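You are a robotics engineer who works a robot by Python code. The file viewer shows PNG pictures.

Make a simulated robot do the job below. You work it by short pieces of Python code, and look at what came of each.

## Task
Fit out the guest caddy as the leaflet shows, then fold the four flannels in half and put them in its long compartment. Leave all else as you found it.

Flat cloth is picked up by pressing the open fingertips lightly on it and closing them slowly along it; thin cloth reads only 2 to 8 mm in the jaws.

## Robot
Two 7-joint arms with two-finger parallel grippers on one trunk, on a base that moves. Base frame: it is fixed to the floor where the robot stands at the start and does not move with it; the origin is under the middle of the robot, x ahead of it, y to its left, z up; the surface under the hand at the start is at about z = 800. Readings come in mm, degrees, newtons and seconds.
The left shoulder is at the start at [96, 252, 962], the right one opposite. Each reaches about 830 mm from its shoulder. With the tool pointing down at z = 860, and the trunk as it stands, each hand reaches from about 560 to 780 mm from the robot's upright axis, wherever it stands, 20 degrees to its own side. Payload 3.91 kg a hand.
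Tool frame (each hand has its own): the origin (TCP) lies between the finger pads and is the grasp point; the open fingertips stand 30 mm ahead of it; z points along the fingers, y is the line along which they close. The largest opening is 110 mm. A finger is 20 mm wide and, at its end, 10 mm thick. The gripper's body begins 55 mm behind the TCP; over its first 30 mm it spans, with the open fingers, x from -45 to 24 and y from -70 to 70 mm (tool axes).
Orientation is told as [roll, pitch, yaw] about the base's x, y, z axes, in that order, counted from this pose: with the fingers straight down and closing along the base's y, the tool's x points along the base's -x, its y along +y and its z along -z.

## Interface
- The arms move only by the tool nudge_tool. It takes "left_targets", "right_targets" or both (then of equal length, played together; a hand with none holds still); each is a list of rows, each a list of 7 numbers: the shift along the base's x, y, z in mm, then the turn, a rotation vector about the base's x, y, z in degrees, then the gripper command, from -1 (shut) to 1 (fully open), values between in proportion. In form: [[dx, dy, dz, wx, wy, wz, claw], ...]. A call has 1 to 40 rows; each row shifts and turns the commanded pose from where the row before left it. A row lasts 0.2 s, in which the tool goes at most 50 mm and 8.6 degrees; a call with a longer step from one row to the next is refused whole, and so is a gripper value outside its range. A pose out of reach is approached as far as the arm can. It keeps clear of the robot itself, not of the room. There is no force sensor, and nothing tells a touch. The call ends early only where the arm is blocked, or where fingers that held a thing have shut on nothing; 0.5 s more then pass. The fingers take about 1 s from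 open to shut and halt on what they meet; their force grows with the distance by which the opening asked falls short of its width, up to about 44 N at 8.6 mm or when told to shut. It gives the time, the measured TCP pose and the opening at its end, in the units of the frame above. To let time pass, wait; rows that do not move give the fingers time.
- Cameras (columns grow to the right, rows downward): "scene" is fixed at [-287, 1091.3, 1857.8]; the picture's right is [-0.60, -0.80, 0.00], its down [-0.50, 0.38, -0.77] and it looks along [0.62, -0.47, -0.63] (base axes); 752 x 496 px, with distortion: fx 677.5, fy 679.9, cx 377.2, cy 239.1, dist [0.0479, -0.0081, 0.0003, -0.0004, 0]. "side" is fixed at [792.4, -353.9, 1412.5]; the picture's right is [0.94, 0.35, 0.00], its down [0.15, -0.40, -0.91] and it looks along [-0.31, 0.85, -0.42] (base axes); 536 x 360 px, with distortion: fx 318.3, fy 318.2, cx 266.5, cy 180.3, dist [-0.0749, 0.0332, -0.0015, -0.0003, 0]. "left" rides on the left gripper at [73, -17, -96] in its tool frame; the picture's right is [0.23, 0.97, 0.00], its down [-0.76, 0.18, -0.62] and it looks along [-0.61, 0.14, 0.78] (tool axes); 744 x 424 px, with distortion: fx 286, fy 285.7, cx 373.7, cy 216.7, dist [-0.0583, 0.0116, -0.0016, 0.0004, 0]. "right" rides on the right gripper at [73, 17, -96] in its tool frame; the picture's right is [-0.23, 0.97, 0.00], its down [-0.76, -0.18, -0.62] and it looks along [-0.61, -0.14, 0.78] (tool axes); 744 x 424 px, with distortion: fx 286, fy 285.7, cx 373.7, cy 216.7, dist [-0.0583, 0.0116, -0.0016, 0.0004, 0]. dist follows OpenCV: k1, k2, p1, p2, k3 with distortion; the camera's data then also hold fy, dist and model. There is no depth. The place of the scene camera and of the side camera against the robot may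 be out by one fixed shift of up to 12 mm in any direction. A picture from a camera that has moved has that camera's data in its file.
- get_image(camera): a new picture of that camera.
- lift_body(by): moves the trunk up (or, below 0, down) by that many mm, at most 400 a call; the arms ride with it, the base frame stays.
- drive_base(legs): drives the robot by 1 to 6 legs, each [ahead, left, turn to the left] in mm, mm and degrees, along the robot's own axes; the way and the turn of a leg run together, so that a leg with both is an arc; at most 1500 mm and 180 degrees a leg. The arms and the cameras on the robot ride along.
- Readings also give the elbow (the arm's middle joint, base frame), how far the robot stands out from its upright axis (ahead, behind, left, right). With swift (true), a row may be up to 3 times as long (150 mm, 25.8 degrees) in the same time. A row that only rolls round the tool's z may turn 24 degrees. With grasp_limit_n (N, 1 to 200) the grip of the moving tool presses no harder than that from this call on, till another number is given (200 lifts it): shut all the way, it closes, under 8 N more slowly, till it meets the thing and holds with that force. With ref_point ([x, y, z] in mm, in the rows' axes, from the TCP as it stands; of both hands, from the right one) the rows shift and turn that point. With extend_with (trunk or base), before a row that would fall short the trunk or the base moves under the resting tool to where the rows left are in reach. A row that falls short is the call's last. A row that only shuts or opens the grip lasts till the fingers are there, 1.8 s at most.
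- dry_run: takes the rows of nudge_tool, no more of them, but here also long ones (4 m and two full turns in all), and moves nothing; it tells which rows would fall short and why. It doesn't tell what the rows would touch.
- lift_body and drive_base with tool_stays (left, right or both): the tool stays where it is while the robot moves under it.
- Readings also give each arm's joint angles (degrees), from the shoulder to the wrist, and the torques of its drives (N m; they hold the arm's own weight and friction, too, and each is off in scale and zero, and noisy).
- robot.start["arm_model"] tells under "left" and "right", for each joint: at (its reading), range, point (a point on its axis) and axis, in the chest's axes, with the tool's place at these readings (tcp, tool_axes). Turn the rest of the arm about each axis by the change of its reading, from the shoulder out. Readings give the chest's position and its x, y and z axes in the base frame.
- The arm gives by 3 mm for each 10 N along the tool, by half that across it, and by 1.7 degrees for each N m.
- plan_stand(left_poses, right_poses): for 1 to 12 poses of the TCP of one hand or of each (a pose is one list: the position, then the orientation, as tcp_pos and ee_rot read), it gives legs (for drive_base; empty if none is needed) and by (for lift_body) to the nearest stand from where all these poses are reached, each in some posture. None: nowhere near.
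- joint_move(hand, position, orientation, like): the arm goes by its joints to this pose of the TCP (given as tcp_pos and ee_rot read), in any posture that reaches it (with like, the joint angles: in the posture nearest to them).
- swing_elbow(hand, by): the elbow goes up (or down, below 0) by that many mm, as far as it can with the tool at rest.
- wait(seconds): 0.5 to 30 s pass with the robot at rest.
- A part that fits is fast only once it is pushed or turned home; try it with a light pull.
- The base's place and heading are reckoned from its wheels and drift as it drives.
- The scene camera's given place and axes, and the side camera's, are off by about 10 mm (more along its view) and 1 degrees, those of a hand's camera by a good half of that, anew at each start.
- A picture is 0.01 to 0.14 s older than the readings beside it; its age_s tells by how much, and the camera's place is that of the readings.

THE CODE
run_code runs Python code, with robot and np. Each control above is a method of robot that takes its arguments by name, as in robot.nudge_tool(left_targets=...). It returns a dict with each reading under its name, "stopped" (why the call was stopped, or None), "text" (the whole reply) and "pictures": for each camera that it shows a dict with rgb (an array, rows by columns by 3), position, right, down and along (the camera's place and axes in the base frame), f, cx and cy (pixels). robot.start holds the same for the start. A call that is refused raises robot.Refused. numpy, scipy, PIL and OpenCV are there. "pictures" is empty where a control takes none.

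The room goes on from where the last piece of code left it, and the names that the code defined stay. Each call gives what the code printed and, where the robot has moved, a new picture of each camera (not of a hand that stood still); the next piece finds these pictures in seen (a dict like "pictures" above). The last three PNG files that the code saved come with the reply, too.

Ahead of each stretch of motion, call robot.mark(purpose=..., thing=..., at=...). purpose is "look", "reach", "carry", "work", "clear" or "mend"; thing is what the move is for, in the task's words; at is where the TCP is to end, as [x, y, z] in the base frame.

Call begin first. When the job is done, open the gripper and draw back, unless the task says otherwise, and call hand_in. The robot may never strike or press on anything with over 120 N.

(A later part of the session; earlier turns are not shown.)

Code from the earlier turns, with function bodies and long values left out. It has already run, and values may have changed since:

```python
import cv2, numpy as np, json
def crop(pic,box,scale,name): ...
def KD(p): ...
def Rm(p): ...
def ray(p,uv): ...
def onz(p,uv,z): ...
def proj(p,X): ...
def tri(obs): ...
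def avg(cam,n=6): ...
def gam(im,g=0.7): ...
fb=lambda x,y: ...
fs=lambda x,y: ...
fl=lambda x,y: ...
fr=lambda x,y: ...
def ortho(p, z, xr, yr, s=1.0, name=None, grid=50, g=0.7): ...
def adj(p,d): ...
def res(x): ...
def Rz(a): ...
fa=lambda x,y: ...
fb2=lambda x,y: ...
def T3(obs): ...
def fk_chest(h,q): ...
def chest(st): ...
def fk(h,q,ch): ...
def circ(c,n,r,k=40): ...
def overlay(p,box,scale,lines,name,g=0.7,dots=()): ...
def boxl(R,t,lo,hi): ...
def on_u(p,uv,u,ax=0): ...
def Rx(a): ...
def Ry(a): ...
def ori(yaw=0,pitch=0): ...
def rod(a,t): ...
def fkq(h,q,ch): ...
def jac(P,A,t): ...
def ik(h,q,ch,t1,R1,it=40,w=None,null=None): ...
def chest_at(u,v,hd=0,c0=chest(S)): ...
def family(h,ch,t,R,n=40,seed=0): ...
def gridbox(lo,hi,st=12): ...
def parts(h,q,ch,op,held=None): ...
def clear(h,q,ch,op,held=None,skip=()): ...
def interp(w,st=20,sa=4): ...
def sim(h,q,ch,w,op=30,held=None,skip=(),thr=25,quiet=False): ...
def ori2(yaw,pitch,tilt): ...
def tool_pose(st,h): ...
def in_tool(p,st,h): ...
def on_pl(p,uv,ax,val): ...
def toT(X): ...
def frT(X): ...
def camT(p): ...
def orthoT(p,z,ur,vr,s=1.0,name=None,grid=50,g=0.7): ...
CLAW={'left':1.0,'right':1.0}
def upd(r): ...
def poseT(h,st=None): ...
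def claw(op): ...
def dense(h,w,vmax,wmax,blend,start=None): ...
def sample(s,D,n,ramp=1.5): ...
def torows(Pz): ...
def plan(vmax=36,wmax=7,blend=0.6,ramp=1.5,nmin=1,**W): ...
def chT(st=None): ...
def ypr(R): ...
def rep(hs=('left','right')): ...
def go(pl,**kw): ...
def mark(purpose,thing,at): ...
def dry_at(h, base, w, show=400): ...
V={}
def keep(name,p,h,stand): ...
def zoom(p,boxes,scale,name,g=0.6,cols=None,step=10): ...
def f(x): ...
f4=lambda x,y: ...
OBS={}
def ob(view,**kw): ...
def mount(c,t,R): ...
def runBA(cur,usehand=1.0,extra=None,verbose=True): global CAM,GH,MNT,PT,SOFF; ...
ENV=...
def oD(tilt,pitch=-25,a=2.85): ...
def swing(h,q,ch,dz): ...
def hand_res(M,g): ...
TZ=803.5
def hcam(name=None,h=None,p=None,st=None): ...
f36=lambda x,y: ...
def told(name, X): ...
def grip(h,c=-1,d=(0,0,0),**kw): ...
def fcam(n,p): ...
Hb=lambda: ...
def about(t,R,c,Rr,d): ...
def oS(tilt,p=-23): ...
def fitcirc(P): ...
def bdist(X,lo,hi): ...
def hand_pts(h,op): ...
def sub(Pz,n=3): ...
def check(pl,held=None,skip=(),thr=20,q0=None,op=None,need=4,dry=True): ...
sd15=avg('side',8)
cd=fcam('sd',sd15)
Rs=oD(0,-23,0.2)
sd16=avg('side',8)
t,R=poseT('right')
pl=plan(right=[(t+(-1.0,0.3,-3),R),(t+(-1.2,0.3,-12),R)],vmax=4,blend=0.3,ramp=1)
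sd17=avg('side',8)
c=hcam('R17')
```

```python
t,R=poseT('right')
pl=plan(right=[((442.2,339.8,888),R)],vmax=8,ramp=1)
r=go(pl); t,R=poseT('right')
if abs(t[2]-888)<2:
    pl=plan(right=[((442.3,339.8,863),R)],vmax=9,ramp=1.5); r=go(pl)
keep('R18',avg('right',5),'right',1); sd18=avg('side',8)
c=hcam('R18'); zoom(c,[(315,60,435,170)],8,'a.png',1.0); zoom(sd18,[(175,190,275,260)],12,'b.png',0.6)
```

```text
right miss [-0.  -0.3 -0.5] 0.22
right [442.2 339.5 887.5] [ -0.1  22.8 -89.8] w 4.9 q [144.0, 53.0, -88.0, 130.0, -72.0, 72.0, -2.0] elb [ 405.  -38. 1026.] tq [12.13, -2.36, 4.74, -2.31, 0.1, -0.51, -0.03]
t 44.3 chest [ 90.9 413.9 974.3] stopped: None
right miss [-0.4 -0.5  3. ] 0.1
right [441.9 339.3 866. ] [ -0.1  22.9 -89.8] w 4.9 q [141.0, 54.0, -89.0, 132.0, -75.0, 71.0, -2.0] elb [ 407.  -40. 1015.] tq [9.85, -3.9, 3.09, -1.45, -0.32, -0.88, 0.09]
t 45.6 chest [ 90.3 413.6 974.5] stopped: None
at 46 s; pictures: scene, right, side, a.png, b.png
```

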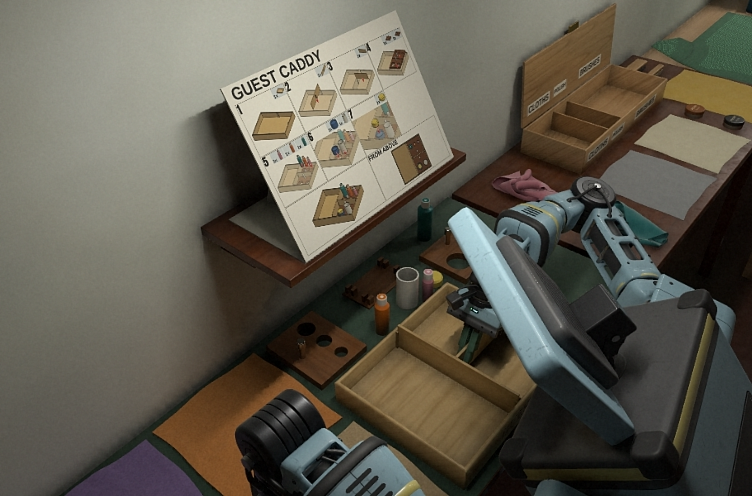

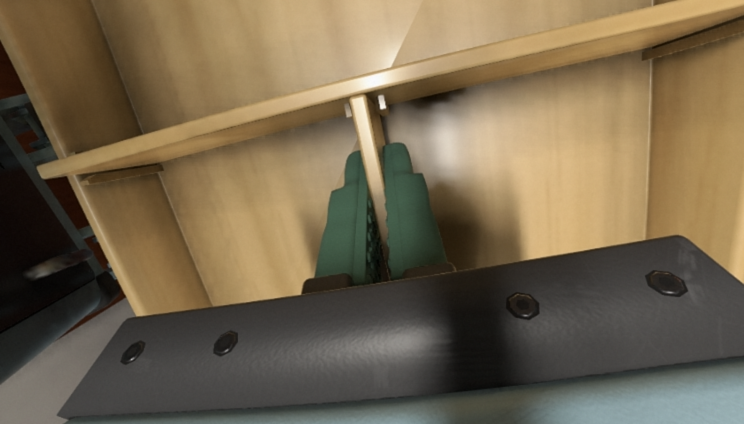

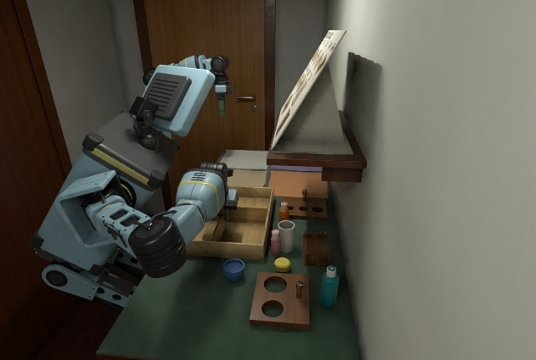

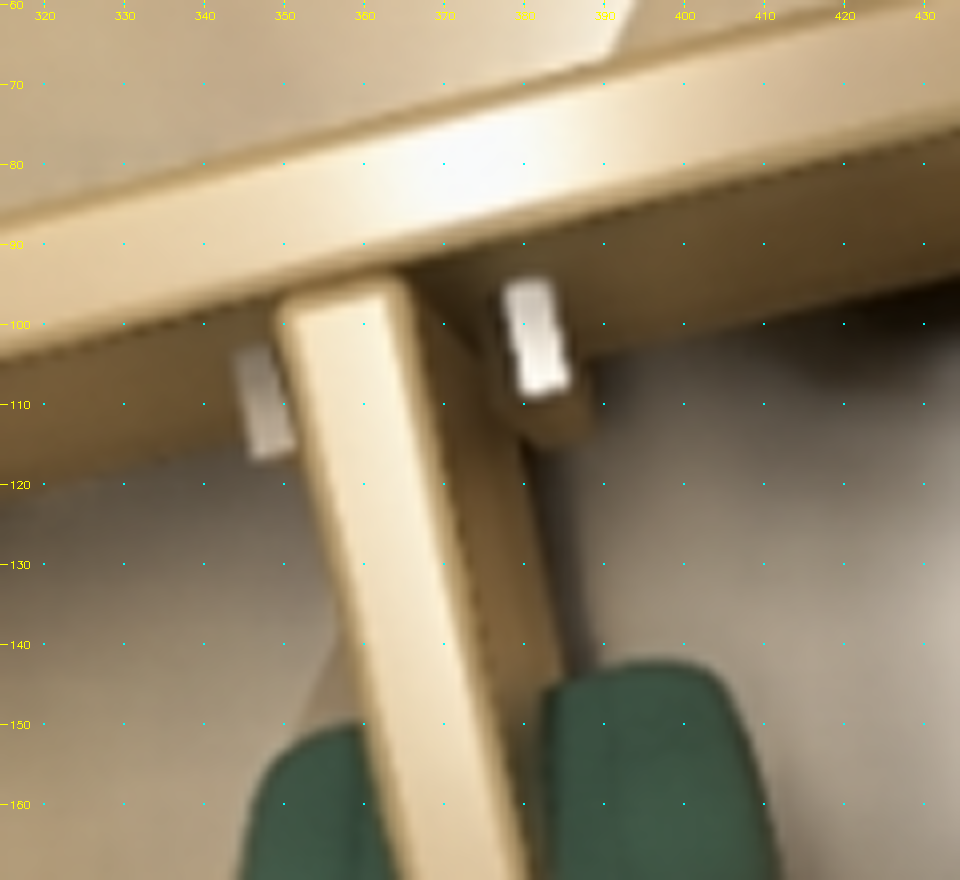

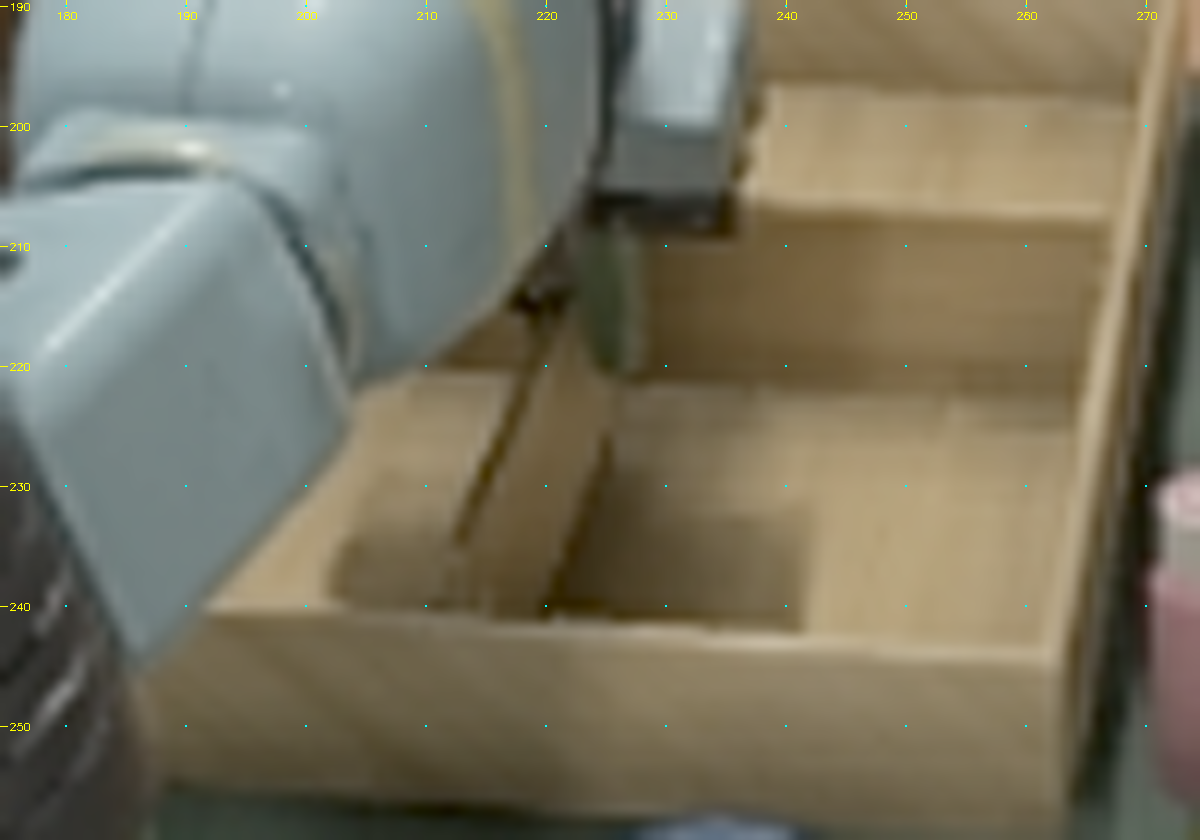

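```python
ENV['shortIn']=((439,207,TZ),(445,379,871)); ENV['knob3']=((707.5,535,TZ),(7.5,864)); ENV['knob2']=((693,50,TZ),(7.5,864))
t,R=poseT('right')
w=[(t+(0,-3,52),R),((520,420,950),ori(-130,-30),36),((610,520,925),ori(-175,-40),40),((655,535,895),ori(-180,-40),40)]
CLAW['right']=claw(24); pl=plan(right=w,vmax=34); ok=check(pl); CLAW['right']=-1
if ok:
    mark('clear','short divider',t+(0,0,52))
    r=upd(robot.nudge_tool(right_targets=[[0,0,2.5,0,0,0,claw(14)],[0,0,0,0,0,0,claw(24)]])); CLAW['right']=claw(24)
    pl=plan(right=w,vmax=34); mark('reach','bottle rack',(697,535,852)); r=go(pl); keep('R19',avg('right',5),'right',1)
```

```text
right 18 rows; q [ 148.    3. -104.   78. -108.   78.   88.] err0 elbz [1014, 1040, 1062, 1084, 1097, 1097, 1070, 1070] {'finger/longIn': (17, 0.0), 'finger/shortIn': (7, 2.0)}
dry: every row is in reach | clear
right miss [-0.1 -0.3  0.9] 0.39
right [654.9 534.7 895.9] [  -0.2   40.  -179.8] w 38.0 q [147.0, 3.0, -102.0, 78.0, -109.0, 80.0, 88.0] elb [ 462.  234. 1065.] tq [17.99, 2.55, 4.57, -3.12, -0.69, 0.02, 0.02]
t 50.4 chest [ 90.9 413.9 974.2] stopped: None
at 50 s; pictures: scene, right, side
```

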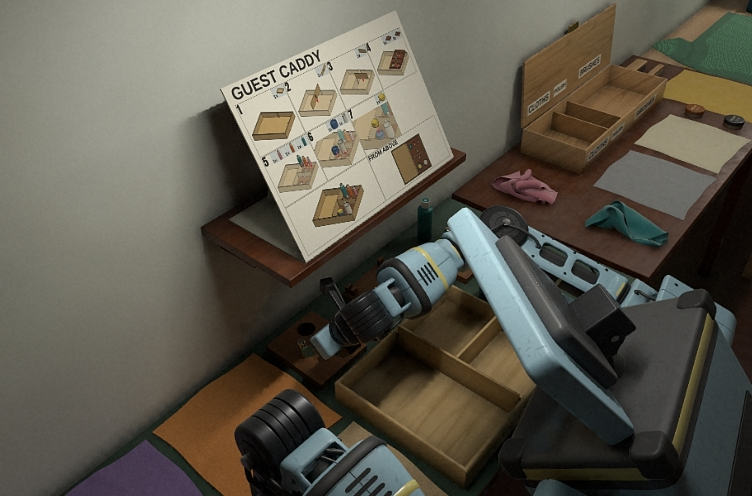

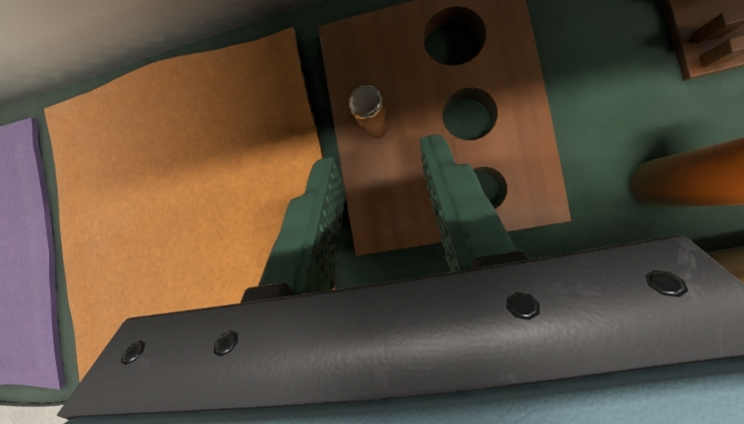

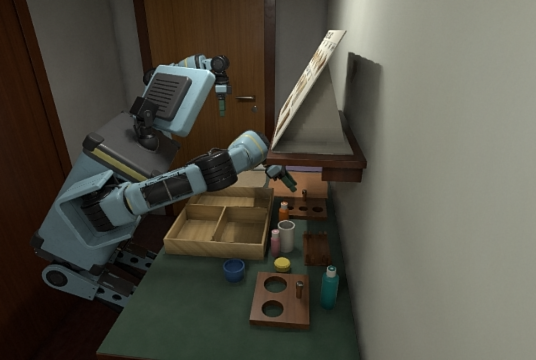

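```python
c=hcam('R19'); zoom(c,[(305,0,585,270)],5,'a.png',0.55); zoom(c,[(340,75,400,145)],12,'b.png',0.5)
sc19=avg('scene',6); zoom(sc19,[(260,300,380,400)],9,'c.png',0.5)
```

```text
at 50 s; pictures: a.png, b.png, c.png
```

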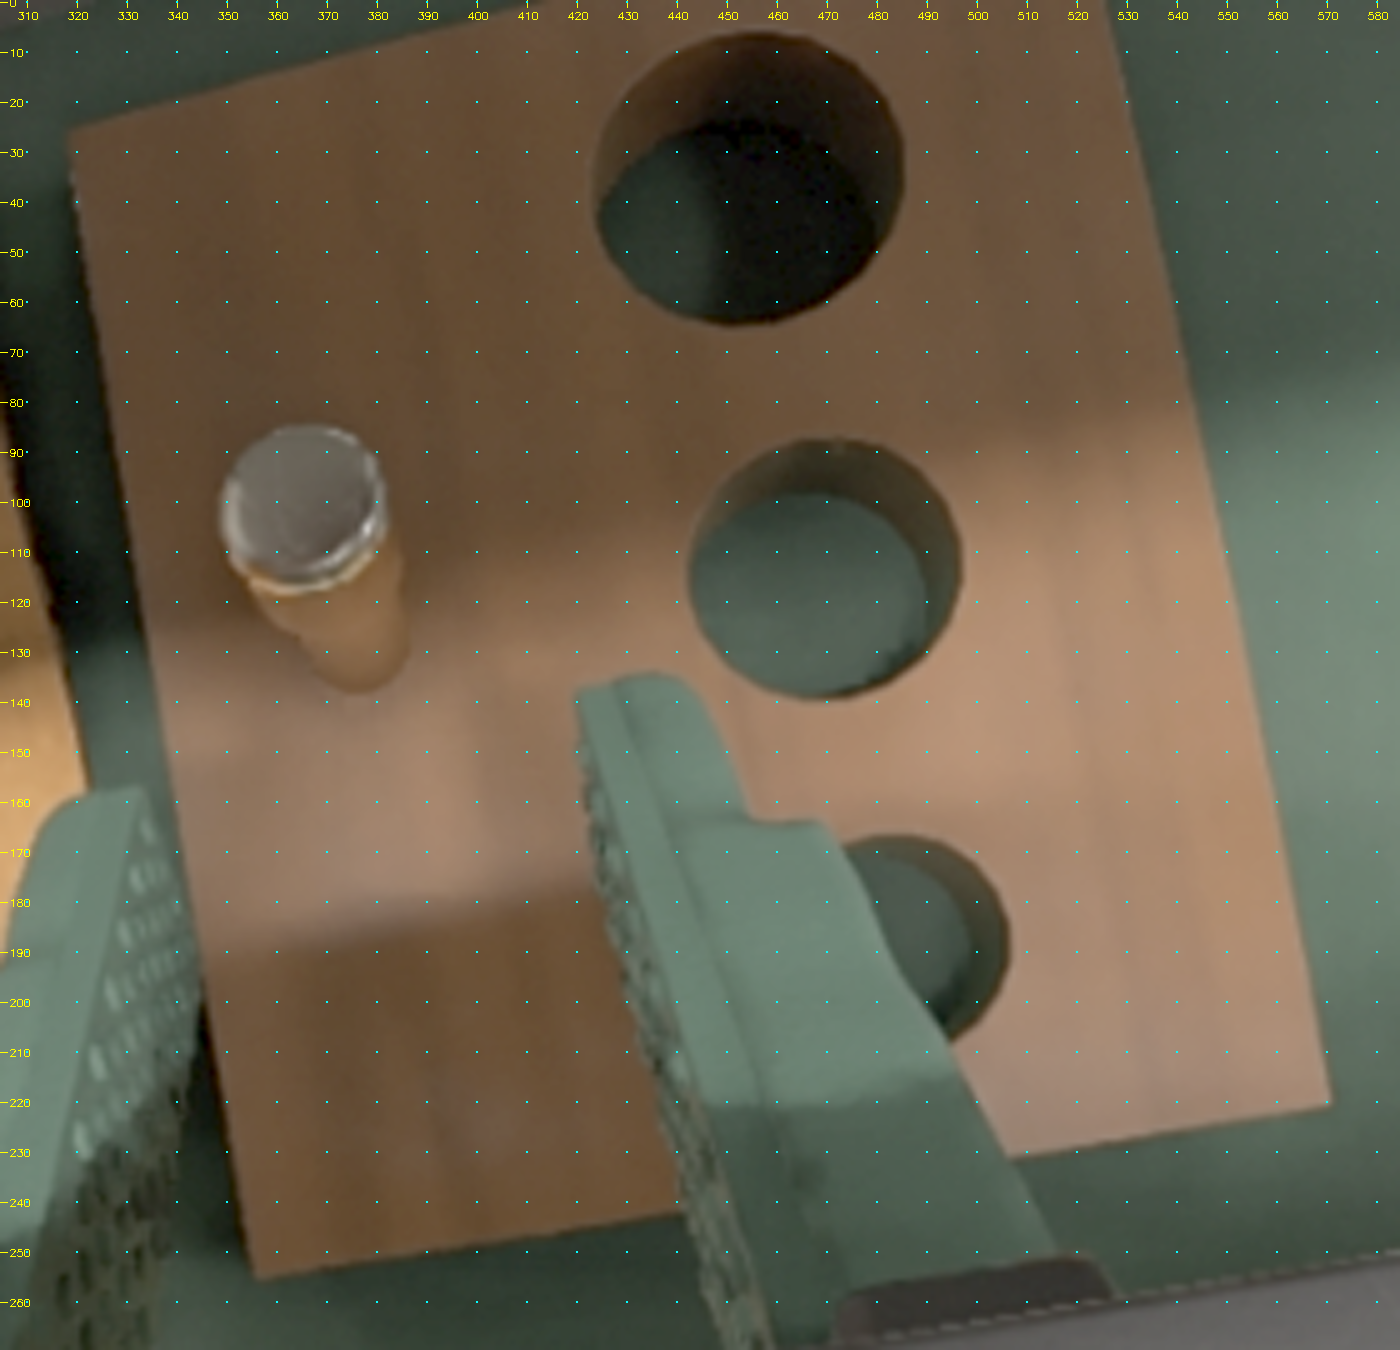

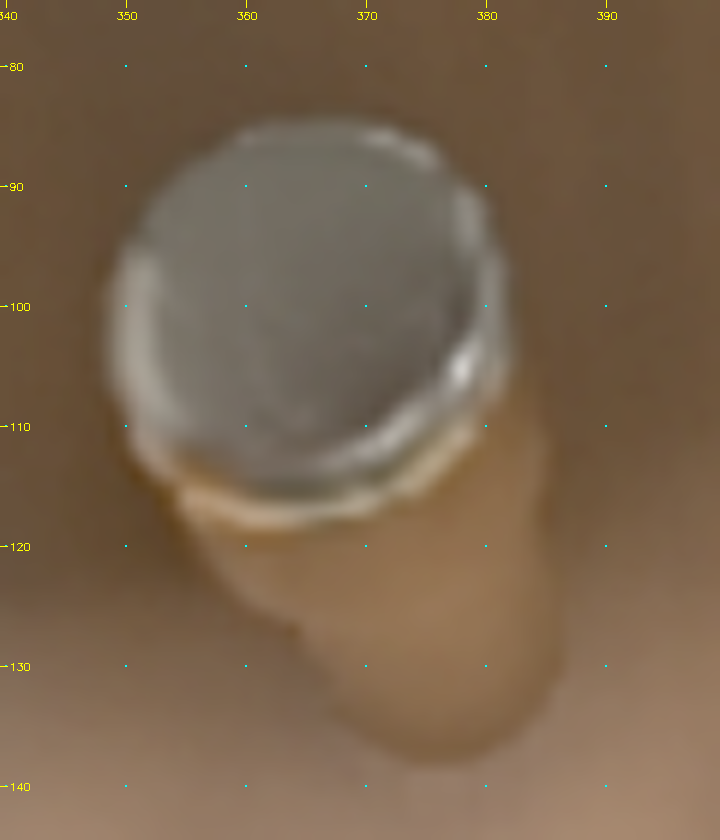

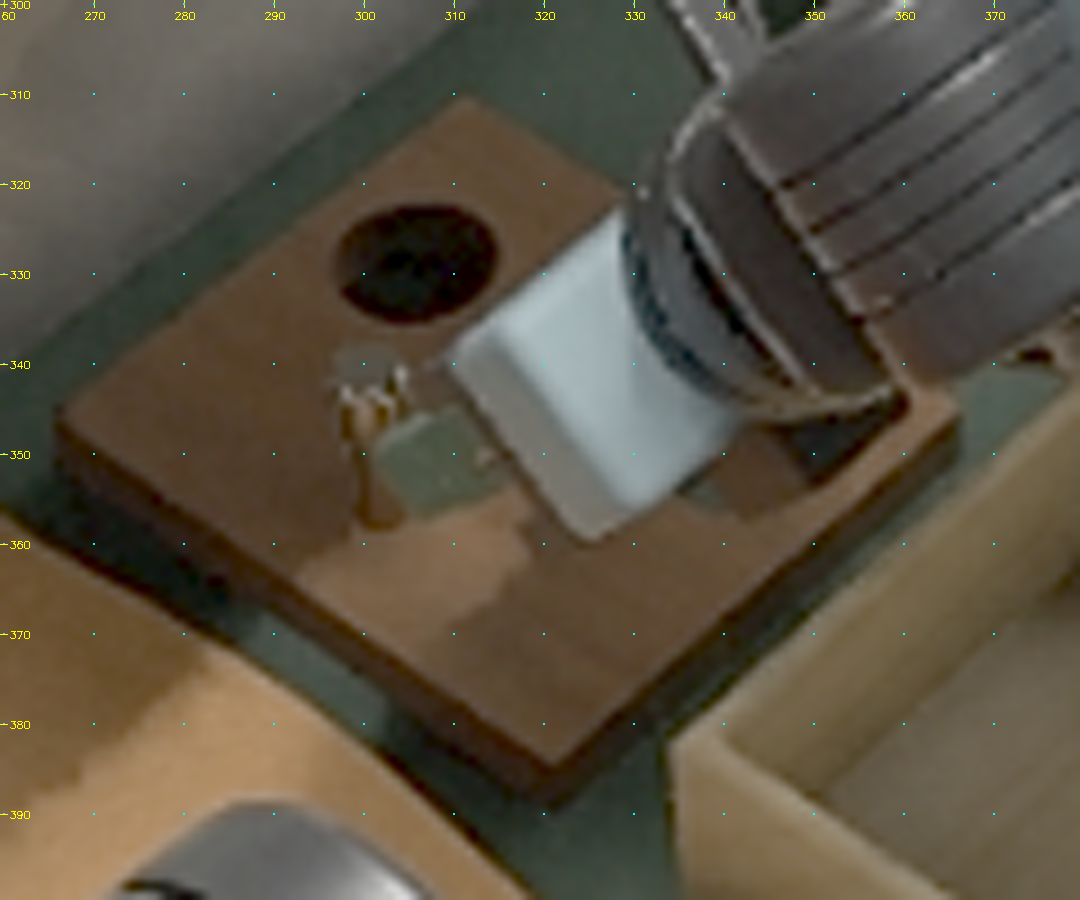

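```python
ob('R19',r3FL=(318,25.7),r3NL=(355.8,255.3),r3NR=(571.2,220.5),h3m=(469.7,113.3),h3b=(454.2,35.2),k3=(365,99.5)); V['R19']['sig']=3
s=runBA(1,verbose=False); print(s.x[:12].round(2), s.x[37:37+42].reshape(-1,6).round(1))
for k in('r3FL','r3NL','r3NR','r3FR','h3s','h3m','h3b','k3','r3NRb'):
    print(k,toT(PT[k]).round(1),told('R19',PT[k]).round(1),[round(float(np.linalg.norm(proj(CAM[v],PT[k])[0]-uv)),1) for v,uv in OBS[k].items()])
c=hcam('R19'); z=told('R19',PT['r3NL'])[2]; zk=told('R19',PT['k3'])[2]
print(onz(c,[(318,25.7),(355.8,255.3),(571.2,220.5),(526,0),(412,0)],z).round(1))
print('big',fitcirc(onz(c,[(456,6),(485.7,32),(452,64.7),(422.8,38),(478,14.5),(432,57.5)],z)),'mid',fitcirc(onz(c,[(471,87),(497.3,112),(468,139.8),(442,115)],z)),'small',fitcirc(onz(c,[(484,166.3),(506.7,188),(495,207.5),(474,168.5)],z)))
print('head',fitcirc(onz(c,[(366,84.3),(348.3,102),(382,101),(363,118.5)],zk-3)),'stem',fitcirc(onz(c,[(376,138.3),(386.3,128),(365,129),(383,135)],z)))
for zz in(840,846,850): print(zz,fitcirc(onz(c,[(356,119.5),(360,124.5),(364.5,126.7),(385,113),(384,107)],zz)))
```

```text
[-5.76 -1.92  5.39  0.36  0.64  0.14 -8.87 -5.62  9.09 -0.24 -0.58  0.13] [[-1.1  0.2  4.3  0.1  0.  -0.2]
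 [ 1.4  1.7 -0.2  0.  -0.1  0.1]
 [ 0.2 -1.7 -0.6  0.1 -0.3 -0.2]
 [ 0.8 -0.  -0.2 -0.3  0.  -0.1]
 [-3.  -1.4 -1.9  0.1  0.1 -0.1]
 [ 1.5 -0.6  1.2 -0.  -0.  -0.1]
 [-2.2 -2.2 -0.7  0.  -0.1  0. ]]
r3FL [787.2 563.6 818.6] [789.8 565.1 819.2] [0.8, 0.6, 0.1]
r3NL [627.4 564.1 818.5] [630.  565.7 819.3] [0.2, 0.5, 0.3, 0.1]
r3NR [627.  429.4 818.6] [629.6 430.9 819.4] [0.5, 0.4, 0.5, 0.5, 0.2, 0.1]
r3FR [787.  428.8 818.5] [789.6 430.4 819.1] [0.9, 0.5, 0.7, 0.2, 0.6, 0.2]
h3s [655.7 476.9 818.6] [658.3 478.4 819.3] [0.3, 0.3, 0.3, 0.1]
h3m [704.1 476.6 818.6] [706.6 478.1 819.3] [0.1, 0.7, 0.2, 0.4, 0.1]
h3b [756.4 476.3 818.6] [759.  477.8 819.2] [0.2, 0.7, 0.2, 0.4, 0.2]
k3 [708.2 535.9 862.3] [710.8 537.4 863. ] [0.5, 0.1, 0.6, 0.1]
r3NRb [627.5 429.3 802.4] [630.  430.8 803.1] [0.7, 0.2, 0.6, 0.2]
[[789.8 565.1 819.3]
 [630.  565.7 819.3]
 [629.6 430.8 819.3]
 [770.7 430.3 819.3]
 [789.6 499.6 819.3]]
big (array([759., 478.]), 19.7) mid (array([706.6, 478.3]), 16.9) small (array([658.4, 478.3]), 13.8)
head (array([711.3, 537.9]), 8.9) stem (array([710.4, 538.2]), 7.1)
840 (array([713. , 538.4]), 8.9)
846 (array([710.6, 537.8]), 8.6)
850 (array([709. , 537.4]), 8.4)
at 50 s; pictures: none, as the robot has not moved
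```

```python
ENV['knob3']=((710.3,537.8,TZ),(8.8,863)); ENV['rack3']=((629.7,430.5,TZ),(790,565.5,819.3))
pl=plan(right=[((690,537.6,872),ori(-180,-40),38),((710.3,537.8,855.5),ori(-180,-40),32)],vmax=20)
if check(pl):
    r=go(pl); r=grip('right'); keep('R20',avg('right',5),'right',1)
    tg,Rg=poseT('right'); 
    Rk=Rg.T@Rz(-0.2); tk=Rg.T@(np.array((709.8,498.0,803.5))-tg)
    def rackl(Rk,tk,h='right'):
        t,R=poseT(h); return boxl(R@Rk,R@tk+t,(-80,-67.4,0),(80,67.4,15.8))
    overlay(hcam('R20'),(260,0,744,300),3,rackl(Rk,tk),'a.png',0.5)
```

```text
right 5 rows; q [ 141.   -0. -105.   64. -111.   73.   81.] err0 elbz [1065, 1043, 1030] {'finger/rack3': (6, 5.0), 'finger/knob3': (7, 5.0)}
dry: every row is in reach | clear
right miss [-0.3  0.  -0.3] 0.44
right [710.  537.8 855.2] [-1.000e-01  3.970e+01  1.796e+02] w 33.0 q [141.0, -0.0, -104.0, 64.0, -112.0, 73.0, 81.0] elb [ 467.  256. 1029.] tq [19.65, 1.4, 3.92, -2.24, -0.86, -0.22, 0.07]
t 51.7 chest [ 90.9 414.  974.2] stopped: None
right [710.4 537.3 855.4] [-1.000e-01  3.980e+01  1.797e+02] w 16.9 q [141.0, -0.0, -104.0, 64.0, -112.0, 73.0, 81.0] elb [ 467.  256. 1029.] tq [19.35, 0.74, 4.25, -2.29, -0.61, -0.13, 0.02]
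t 52.5 chest [ 91.  413.9 974.2] stopped: None
at 53 s; pictures: scene, right, side, a.png
```

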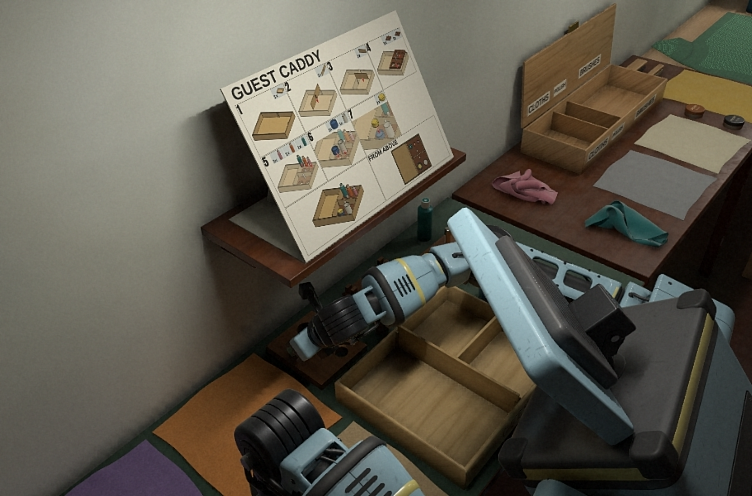

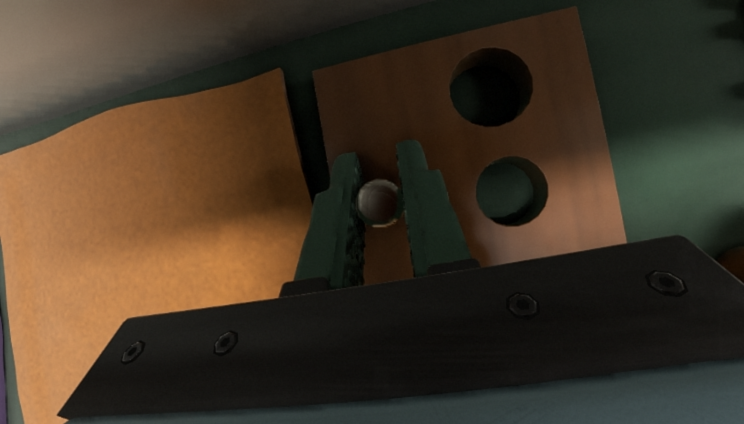

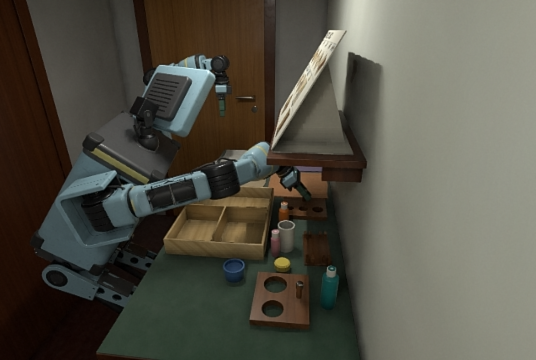

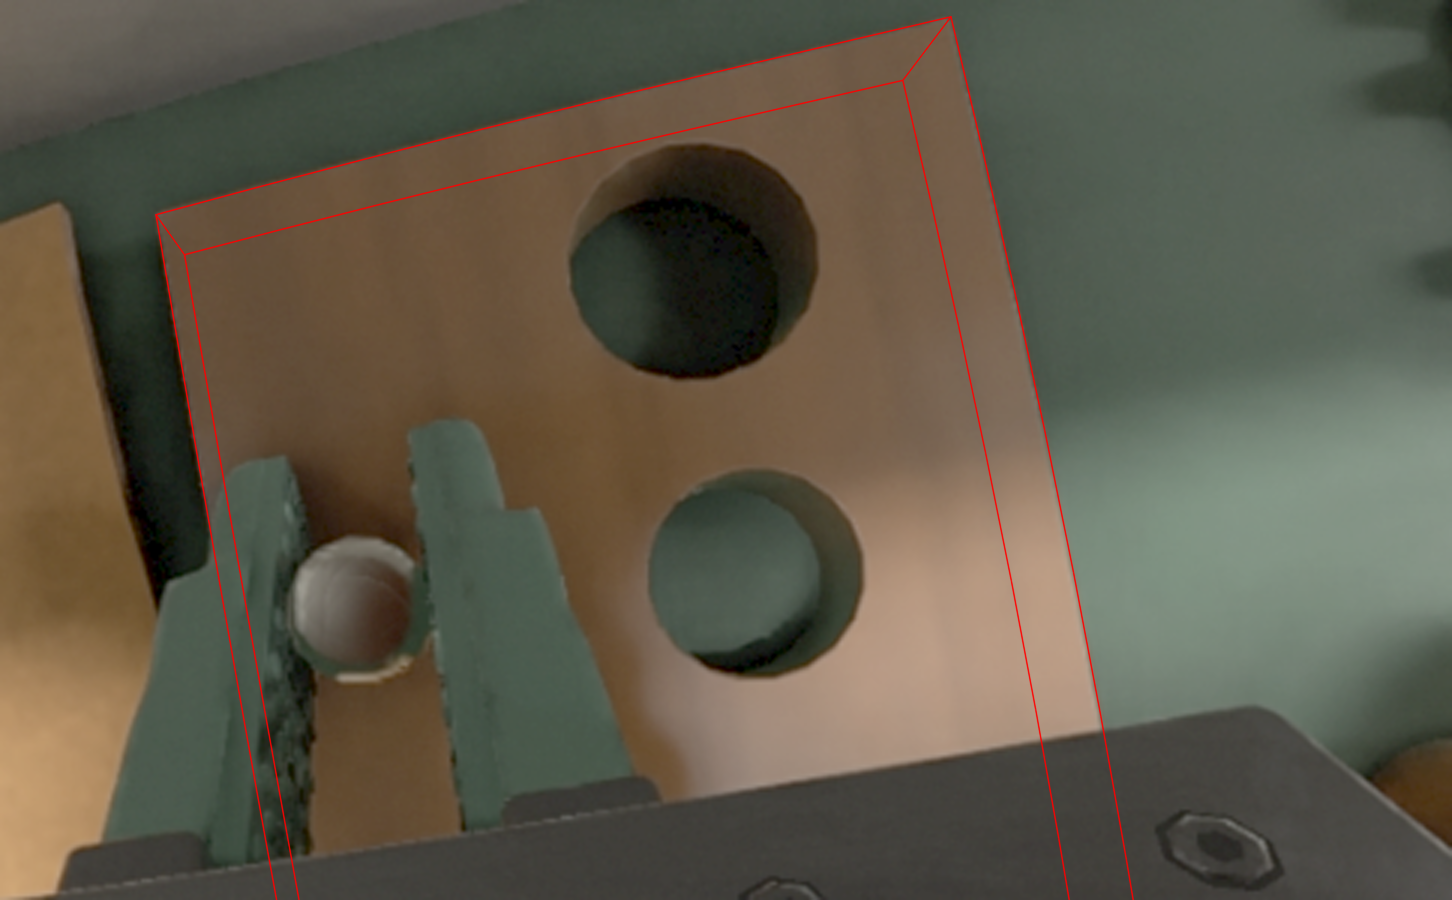

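```python
H3=gridbox((-80,-67.4,0),(80,67.4,15.8),12)@Rk.T+tk
ENV.pop('rack3');ENV.pop('knob3')
pl=plan(right=[((709,537.3,868),Rg),((690,537,905),Rg),((665,535,938),Rg)],vmax=22)
if check(pl,held=H3,op=17,skip=[('held','table')]):
    mark('carry','bottle rack',(474,293,863)); r=go(pl); keep('R21',avg('right',5),'right',1)
    overlay(hcam('R21'),(260,0,744,300),3,rackl(Rk,tk),'a.png',0.5)
```

```text
right 6 rows; q [ 149.    2. -100.   73. -106.   82.   82.] err0 elbz [1028, 1054, 1079, 1079] {'held/cadF': (12, 4.0), 'held/cadL': (13, 4.0)}
dry: every row is in reach | clear
right miss [-0.1  0.4 -0.2] 0.25
right [664.9 535.4 937.8] [1.000e-01 4.000e+01 1.798e+02] w 16.9 q [150.0, 2.0, -100.0, 73.0, -106.0, 81.0, 83.0] elb [ 454.  240. 1083.] tq [18.89, 2.68, 4.68, -3.89, -1.12, -0.2, -0.06]
t 54.2 chest [ 91.  413.9 974.5] stopped: None
at 54 s; pictures: scene, right, side, a.png
```

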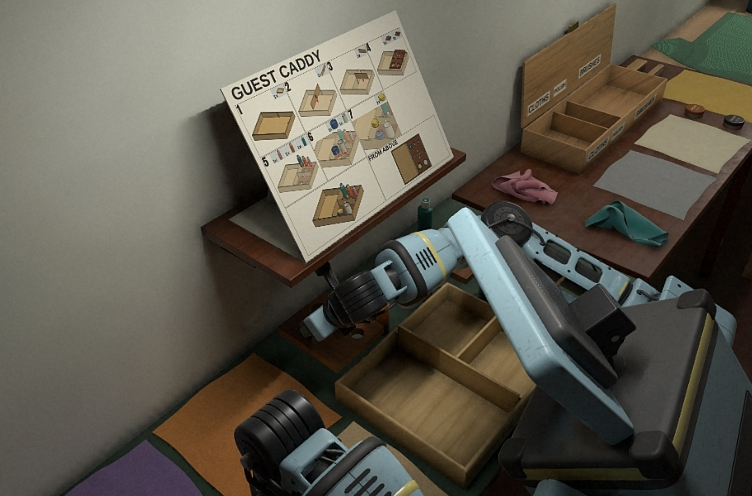

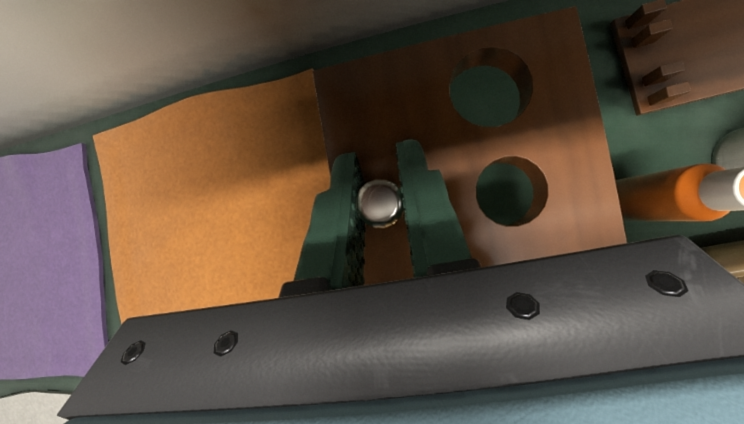

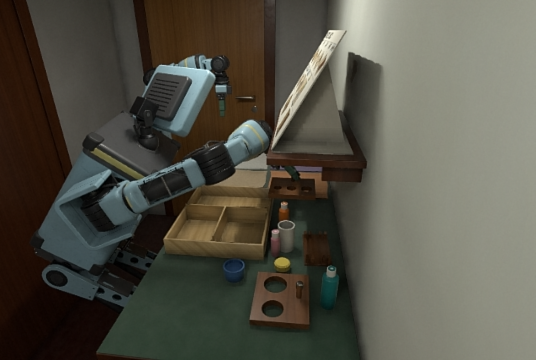

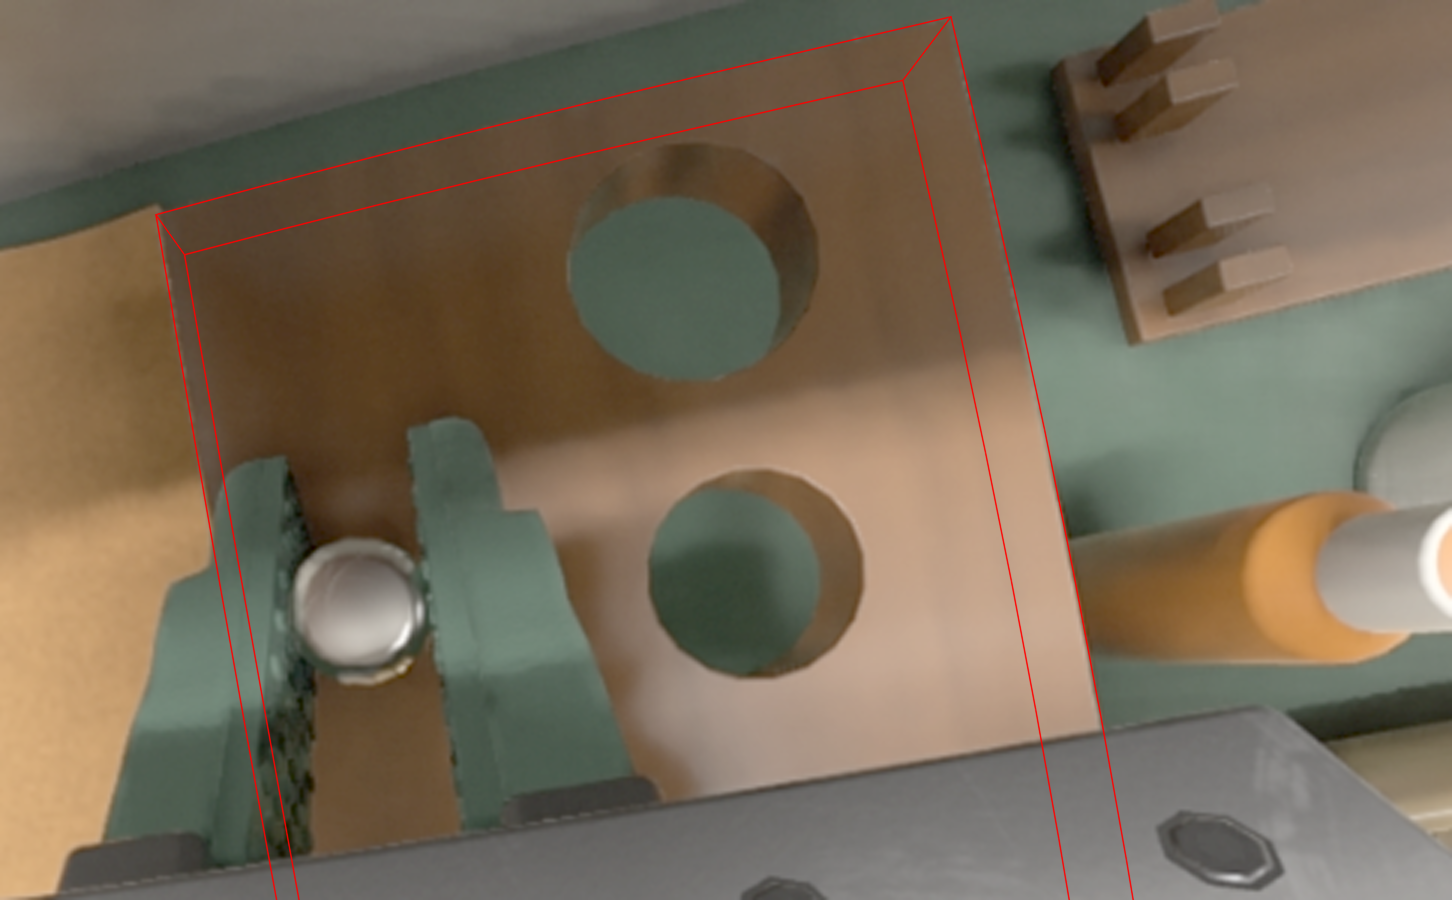

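```python
def tcp_for(Ro,po,Rk,tk):   # tool pose that puts the held thing's frame at (Ro,po)
    R=Ro@Rk.T; return (np.array(po,float)-R@tk,R)
def rack3pose(u,vedge,zedge,tilt=0,yaw=0.2):  # u: centre; vedge,zedge: bottom edge on the left side
    Ro=Rz(yaw)@Rx(-tilt)@Rz(90); return tcp_for(Ro,np.array((u,vedge,zedge))-Ro@np.array((80,0,0)),Rk,tk)
wA=rack3pose(515.2,370,862,6.5); wH=rack3pose(516,368,892,6.5)
print(wA[0],ypr(wA[1]))
pl=plan(right=[((575,525,958),ori(-175,-40)),((490,430,978),ori(-130,-38)),((474,320,972),wH[1]),wH,wA],vmax=30,blend=0.5,ramp=2.5)
if check(pl,held=H3,op=17,need=1):
    r=go(pl); keep('R22',avg('right',5),'right',1)
```

```text
[476.13219954 296.7231399  922.56903426] [ -0.1  33.3 -89.9]
right 20 rows; q [139.  64. -79. 125. -64.  72. -17.] err0 elbz [1082, 1100, 1113, 1100, 1072, 1038, 1008, 999] {'held/cadF': (5, 20.0), 'held/longIn': (6, 20.0), 'held/shortIn': (2, 20.0)}
dry: every row is in reach | clear
right miss [-0.6  0.6 -0.1] 0.32
right [475.6 297.3 922.5] [ -0.1  33.  -89.8] w 16.9 q [135.0, 64.0, -75.0, 125.0, -66.0, 74.0, -16.0] elb [369. -82. 993.] tq [12.38, -1.51, 5.27, -2.02, 0.1, -0.84, 0.04]
t 58.4 chest [ 90.9 414.  975.3] stopped: None
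at 58 s; pictures: scene, right, side
```

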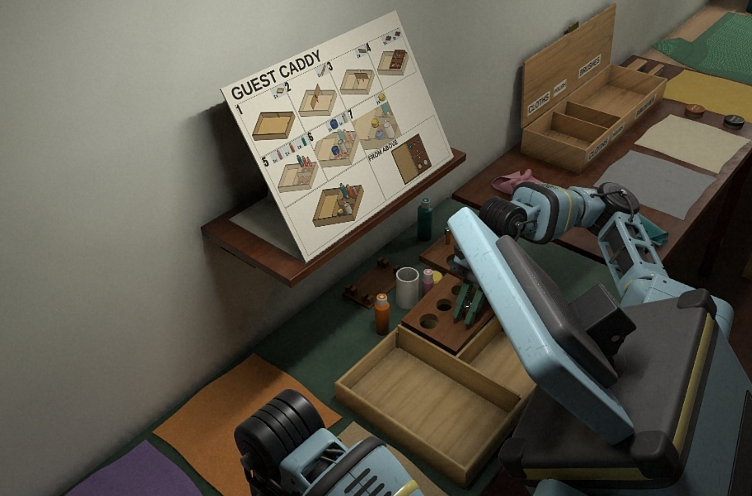

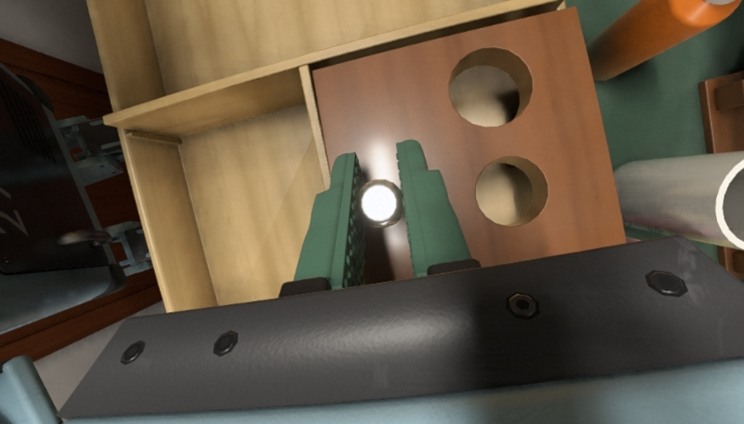

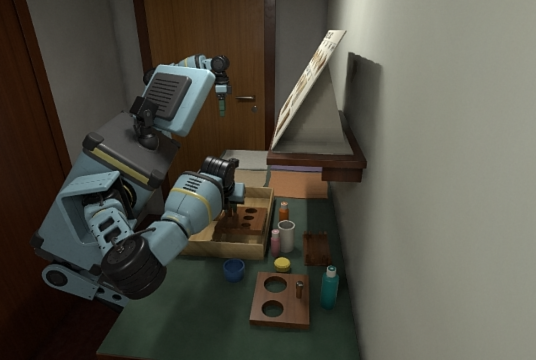

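```python
c=hcam('R22'); zoom(c,[(280,40,360,190),(520,0,600,60)],8,'a.png',0.8); zoom(c,[(90,100,150,150)],10,'b.png',0.7)
t,R=poseT('right')
for k in([80,67.4,15.8],[80,-67.4,15.8]):
    P=R@(Rk@k+tk)+t; print(P.round(1),proj(c,P).round(1))
```

```text
[447.1 371.8 877.2] [[311.5  71.1]]
[581.9 372.5 877.2] [[576.5   5.1]]
at 58 s; pictures: a.png, b.png
```

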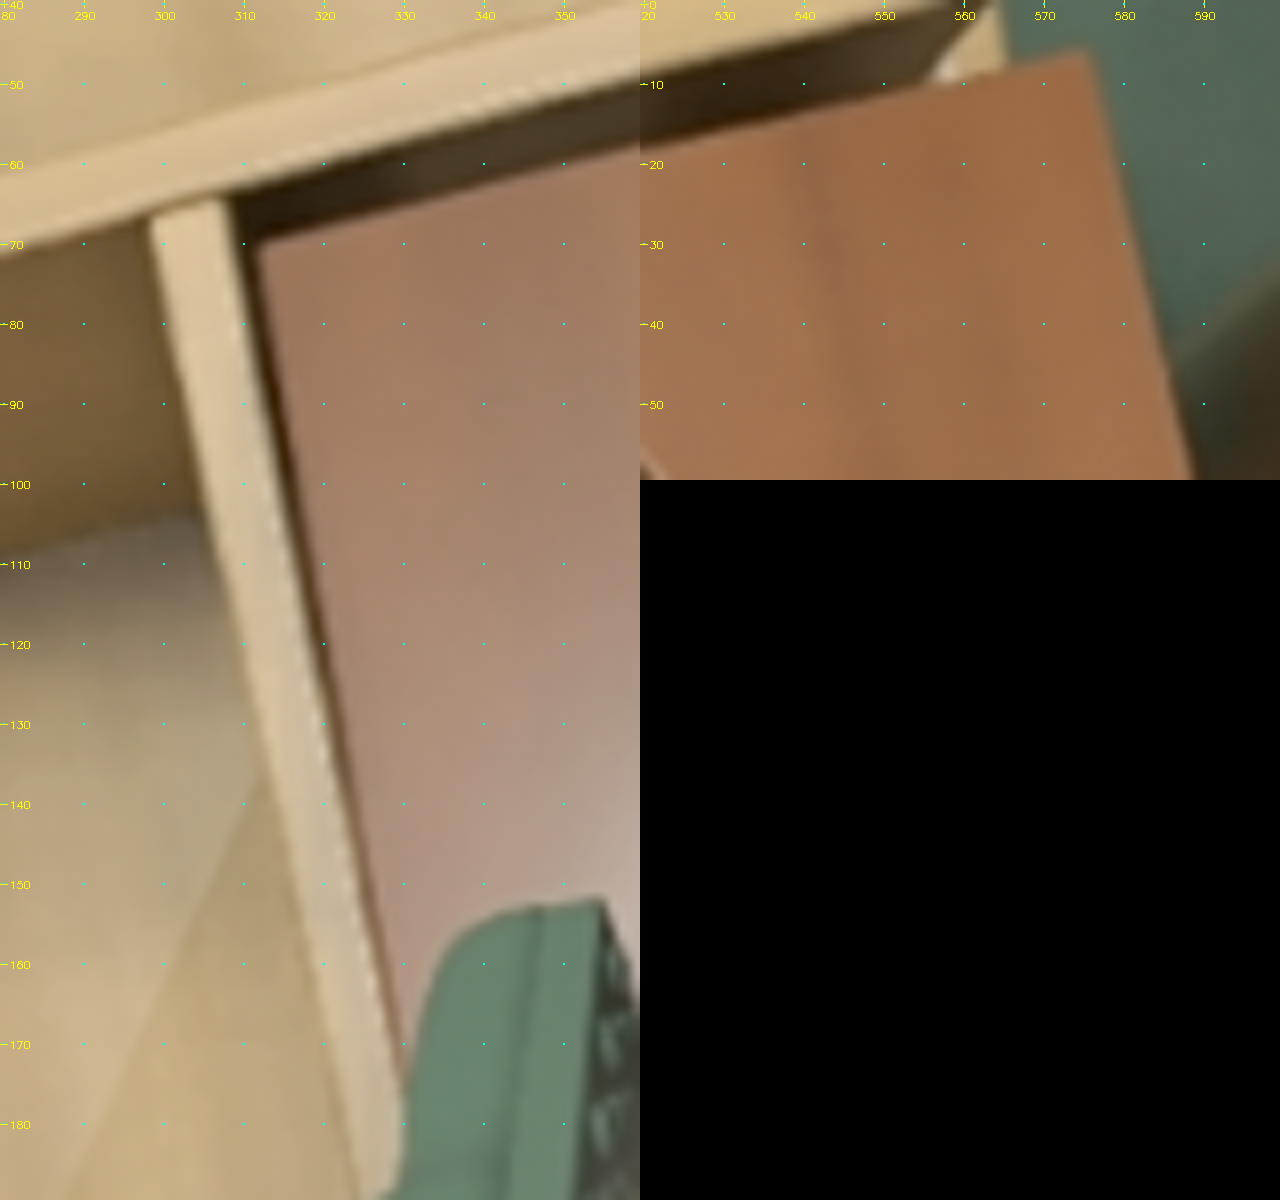

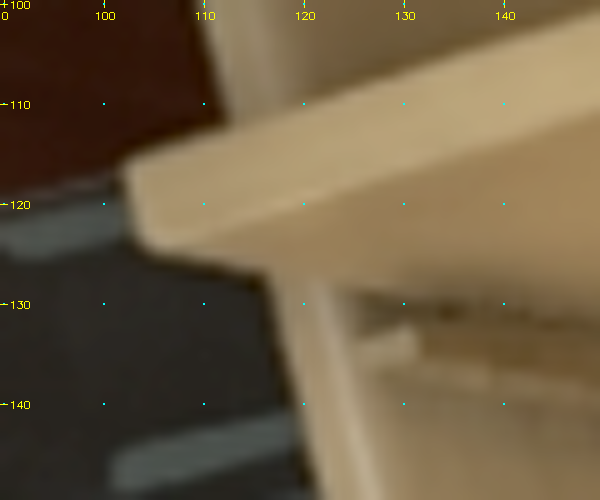

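```python
print('short +u edge',onz(c,[(308,64),(316.7,110),(329.7,175)],870.7).round(1).tolist(),'-u edge',onz(c,[(298,66.5),(306.7,110),(323,185)],870.7).round(1).tolist())
print('long face top',onz(c,[(104,125),(280,71.7),(359,49.3),(520,8.5),(553,0)],870.7).round(1).tolist())
print('near rib',onz(c,[(128.5,134)],856).round(1),'far rim outer',onz(c,[(564,0),(565.5,8)],855).round(1))
Ro=R@Rk; po=R@(Rk@[0,0,15.8]+tk)+t
def onplane(c,uv,p0,n):
    d=ray(c,uv); o=np.array(c['position']); return o+d*(((np.array(p0)-o)@n)/(d@n))[:,None]
print('rack',onplane(c,[(311.7,70),(576,5.5),(589,59),(330,170)],po,Ro[:,2]).round(1).tolist())
```

```text
short +u edge [[444.2, 379.0, 870.7], [444.0, 353.3, 870.7], [444.0, 316.3, 870.7]] -u edge [[438.3, 379.1, 870.7], [438.3, 354.6, 870.7], [438.9, 311.5, 870.7]]
long face top [[301.6, 378.2, 870.7], [427.3, 379.0, 870.7], [473.7, 379.6, 870.7], [558.7, 380.2, 870.7], [575.2, 380.6, 870.7]]
near rib [[303.2 374.3 856. ]] far rim outer [[589.6 386.8 855. ]
 [589.7 382.4 855. ]]
rack [[447.3, 372.4, 877.2], [581.6, 372.4, 877.2], [582.0, 345.3, 880.5], [448.2, 317.7, 883.7]]
at 58 s; pictures: none, as the robot has not moved
```

```python
t,R=poseT('right'); R2_=Rz(0.15)@R
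pl=plan(right=[(t+(-1.6,-0.2,-1.5),R2_),(t+(-1.6,-0.2,-20.5),R2_)],vmax=4.5,blend=0.25,ramp=1)
r=go(pl); keep('R23',avg('right',5),'right',1); sd23=avg('side',6)
c=hcam('R23'); zoom(c,[(280,40,360,190),(520,0,640,150)],8,'a.png',0.8); zoom(sd23,[(200,195,290,260)],12,'b.png',0.6)
```

```text
right miss [0.3 0.  0.8] 0.32
right [474.3 297.1 902.8] [  0.   33.  -89.9] w 16.9 q [133.0, 64.0, -76.0, 127.0, -68.0, 72.0, -16.0] elb [367. -86. 985.] tq [12.06, -0.94, 5.26, -1.77, 0.19, -0.86, -0.03]
t 59.9 chest [ 90.9 414.  975.3] stopped: None
at 60 s; pictures: scene, right, side, a.png, b.png
```

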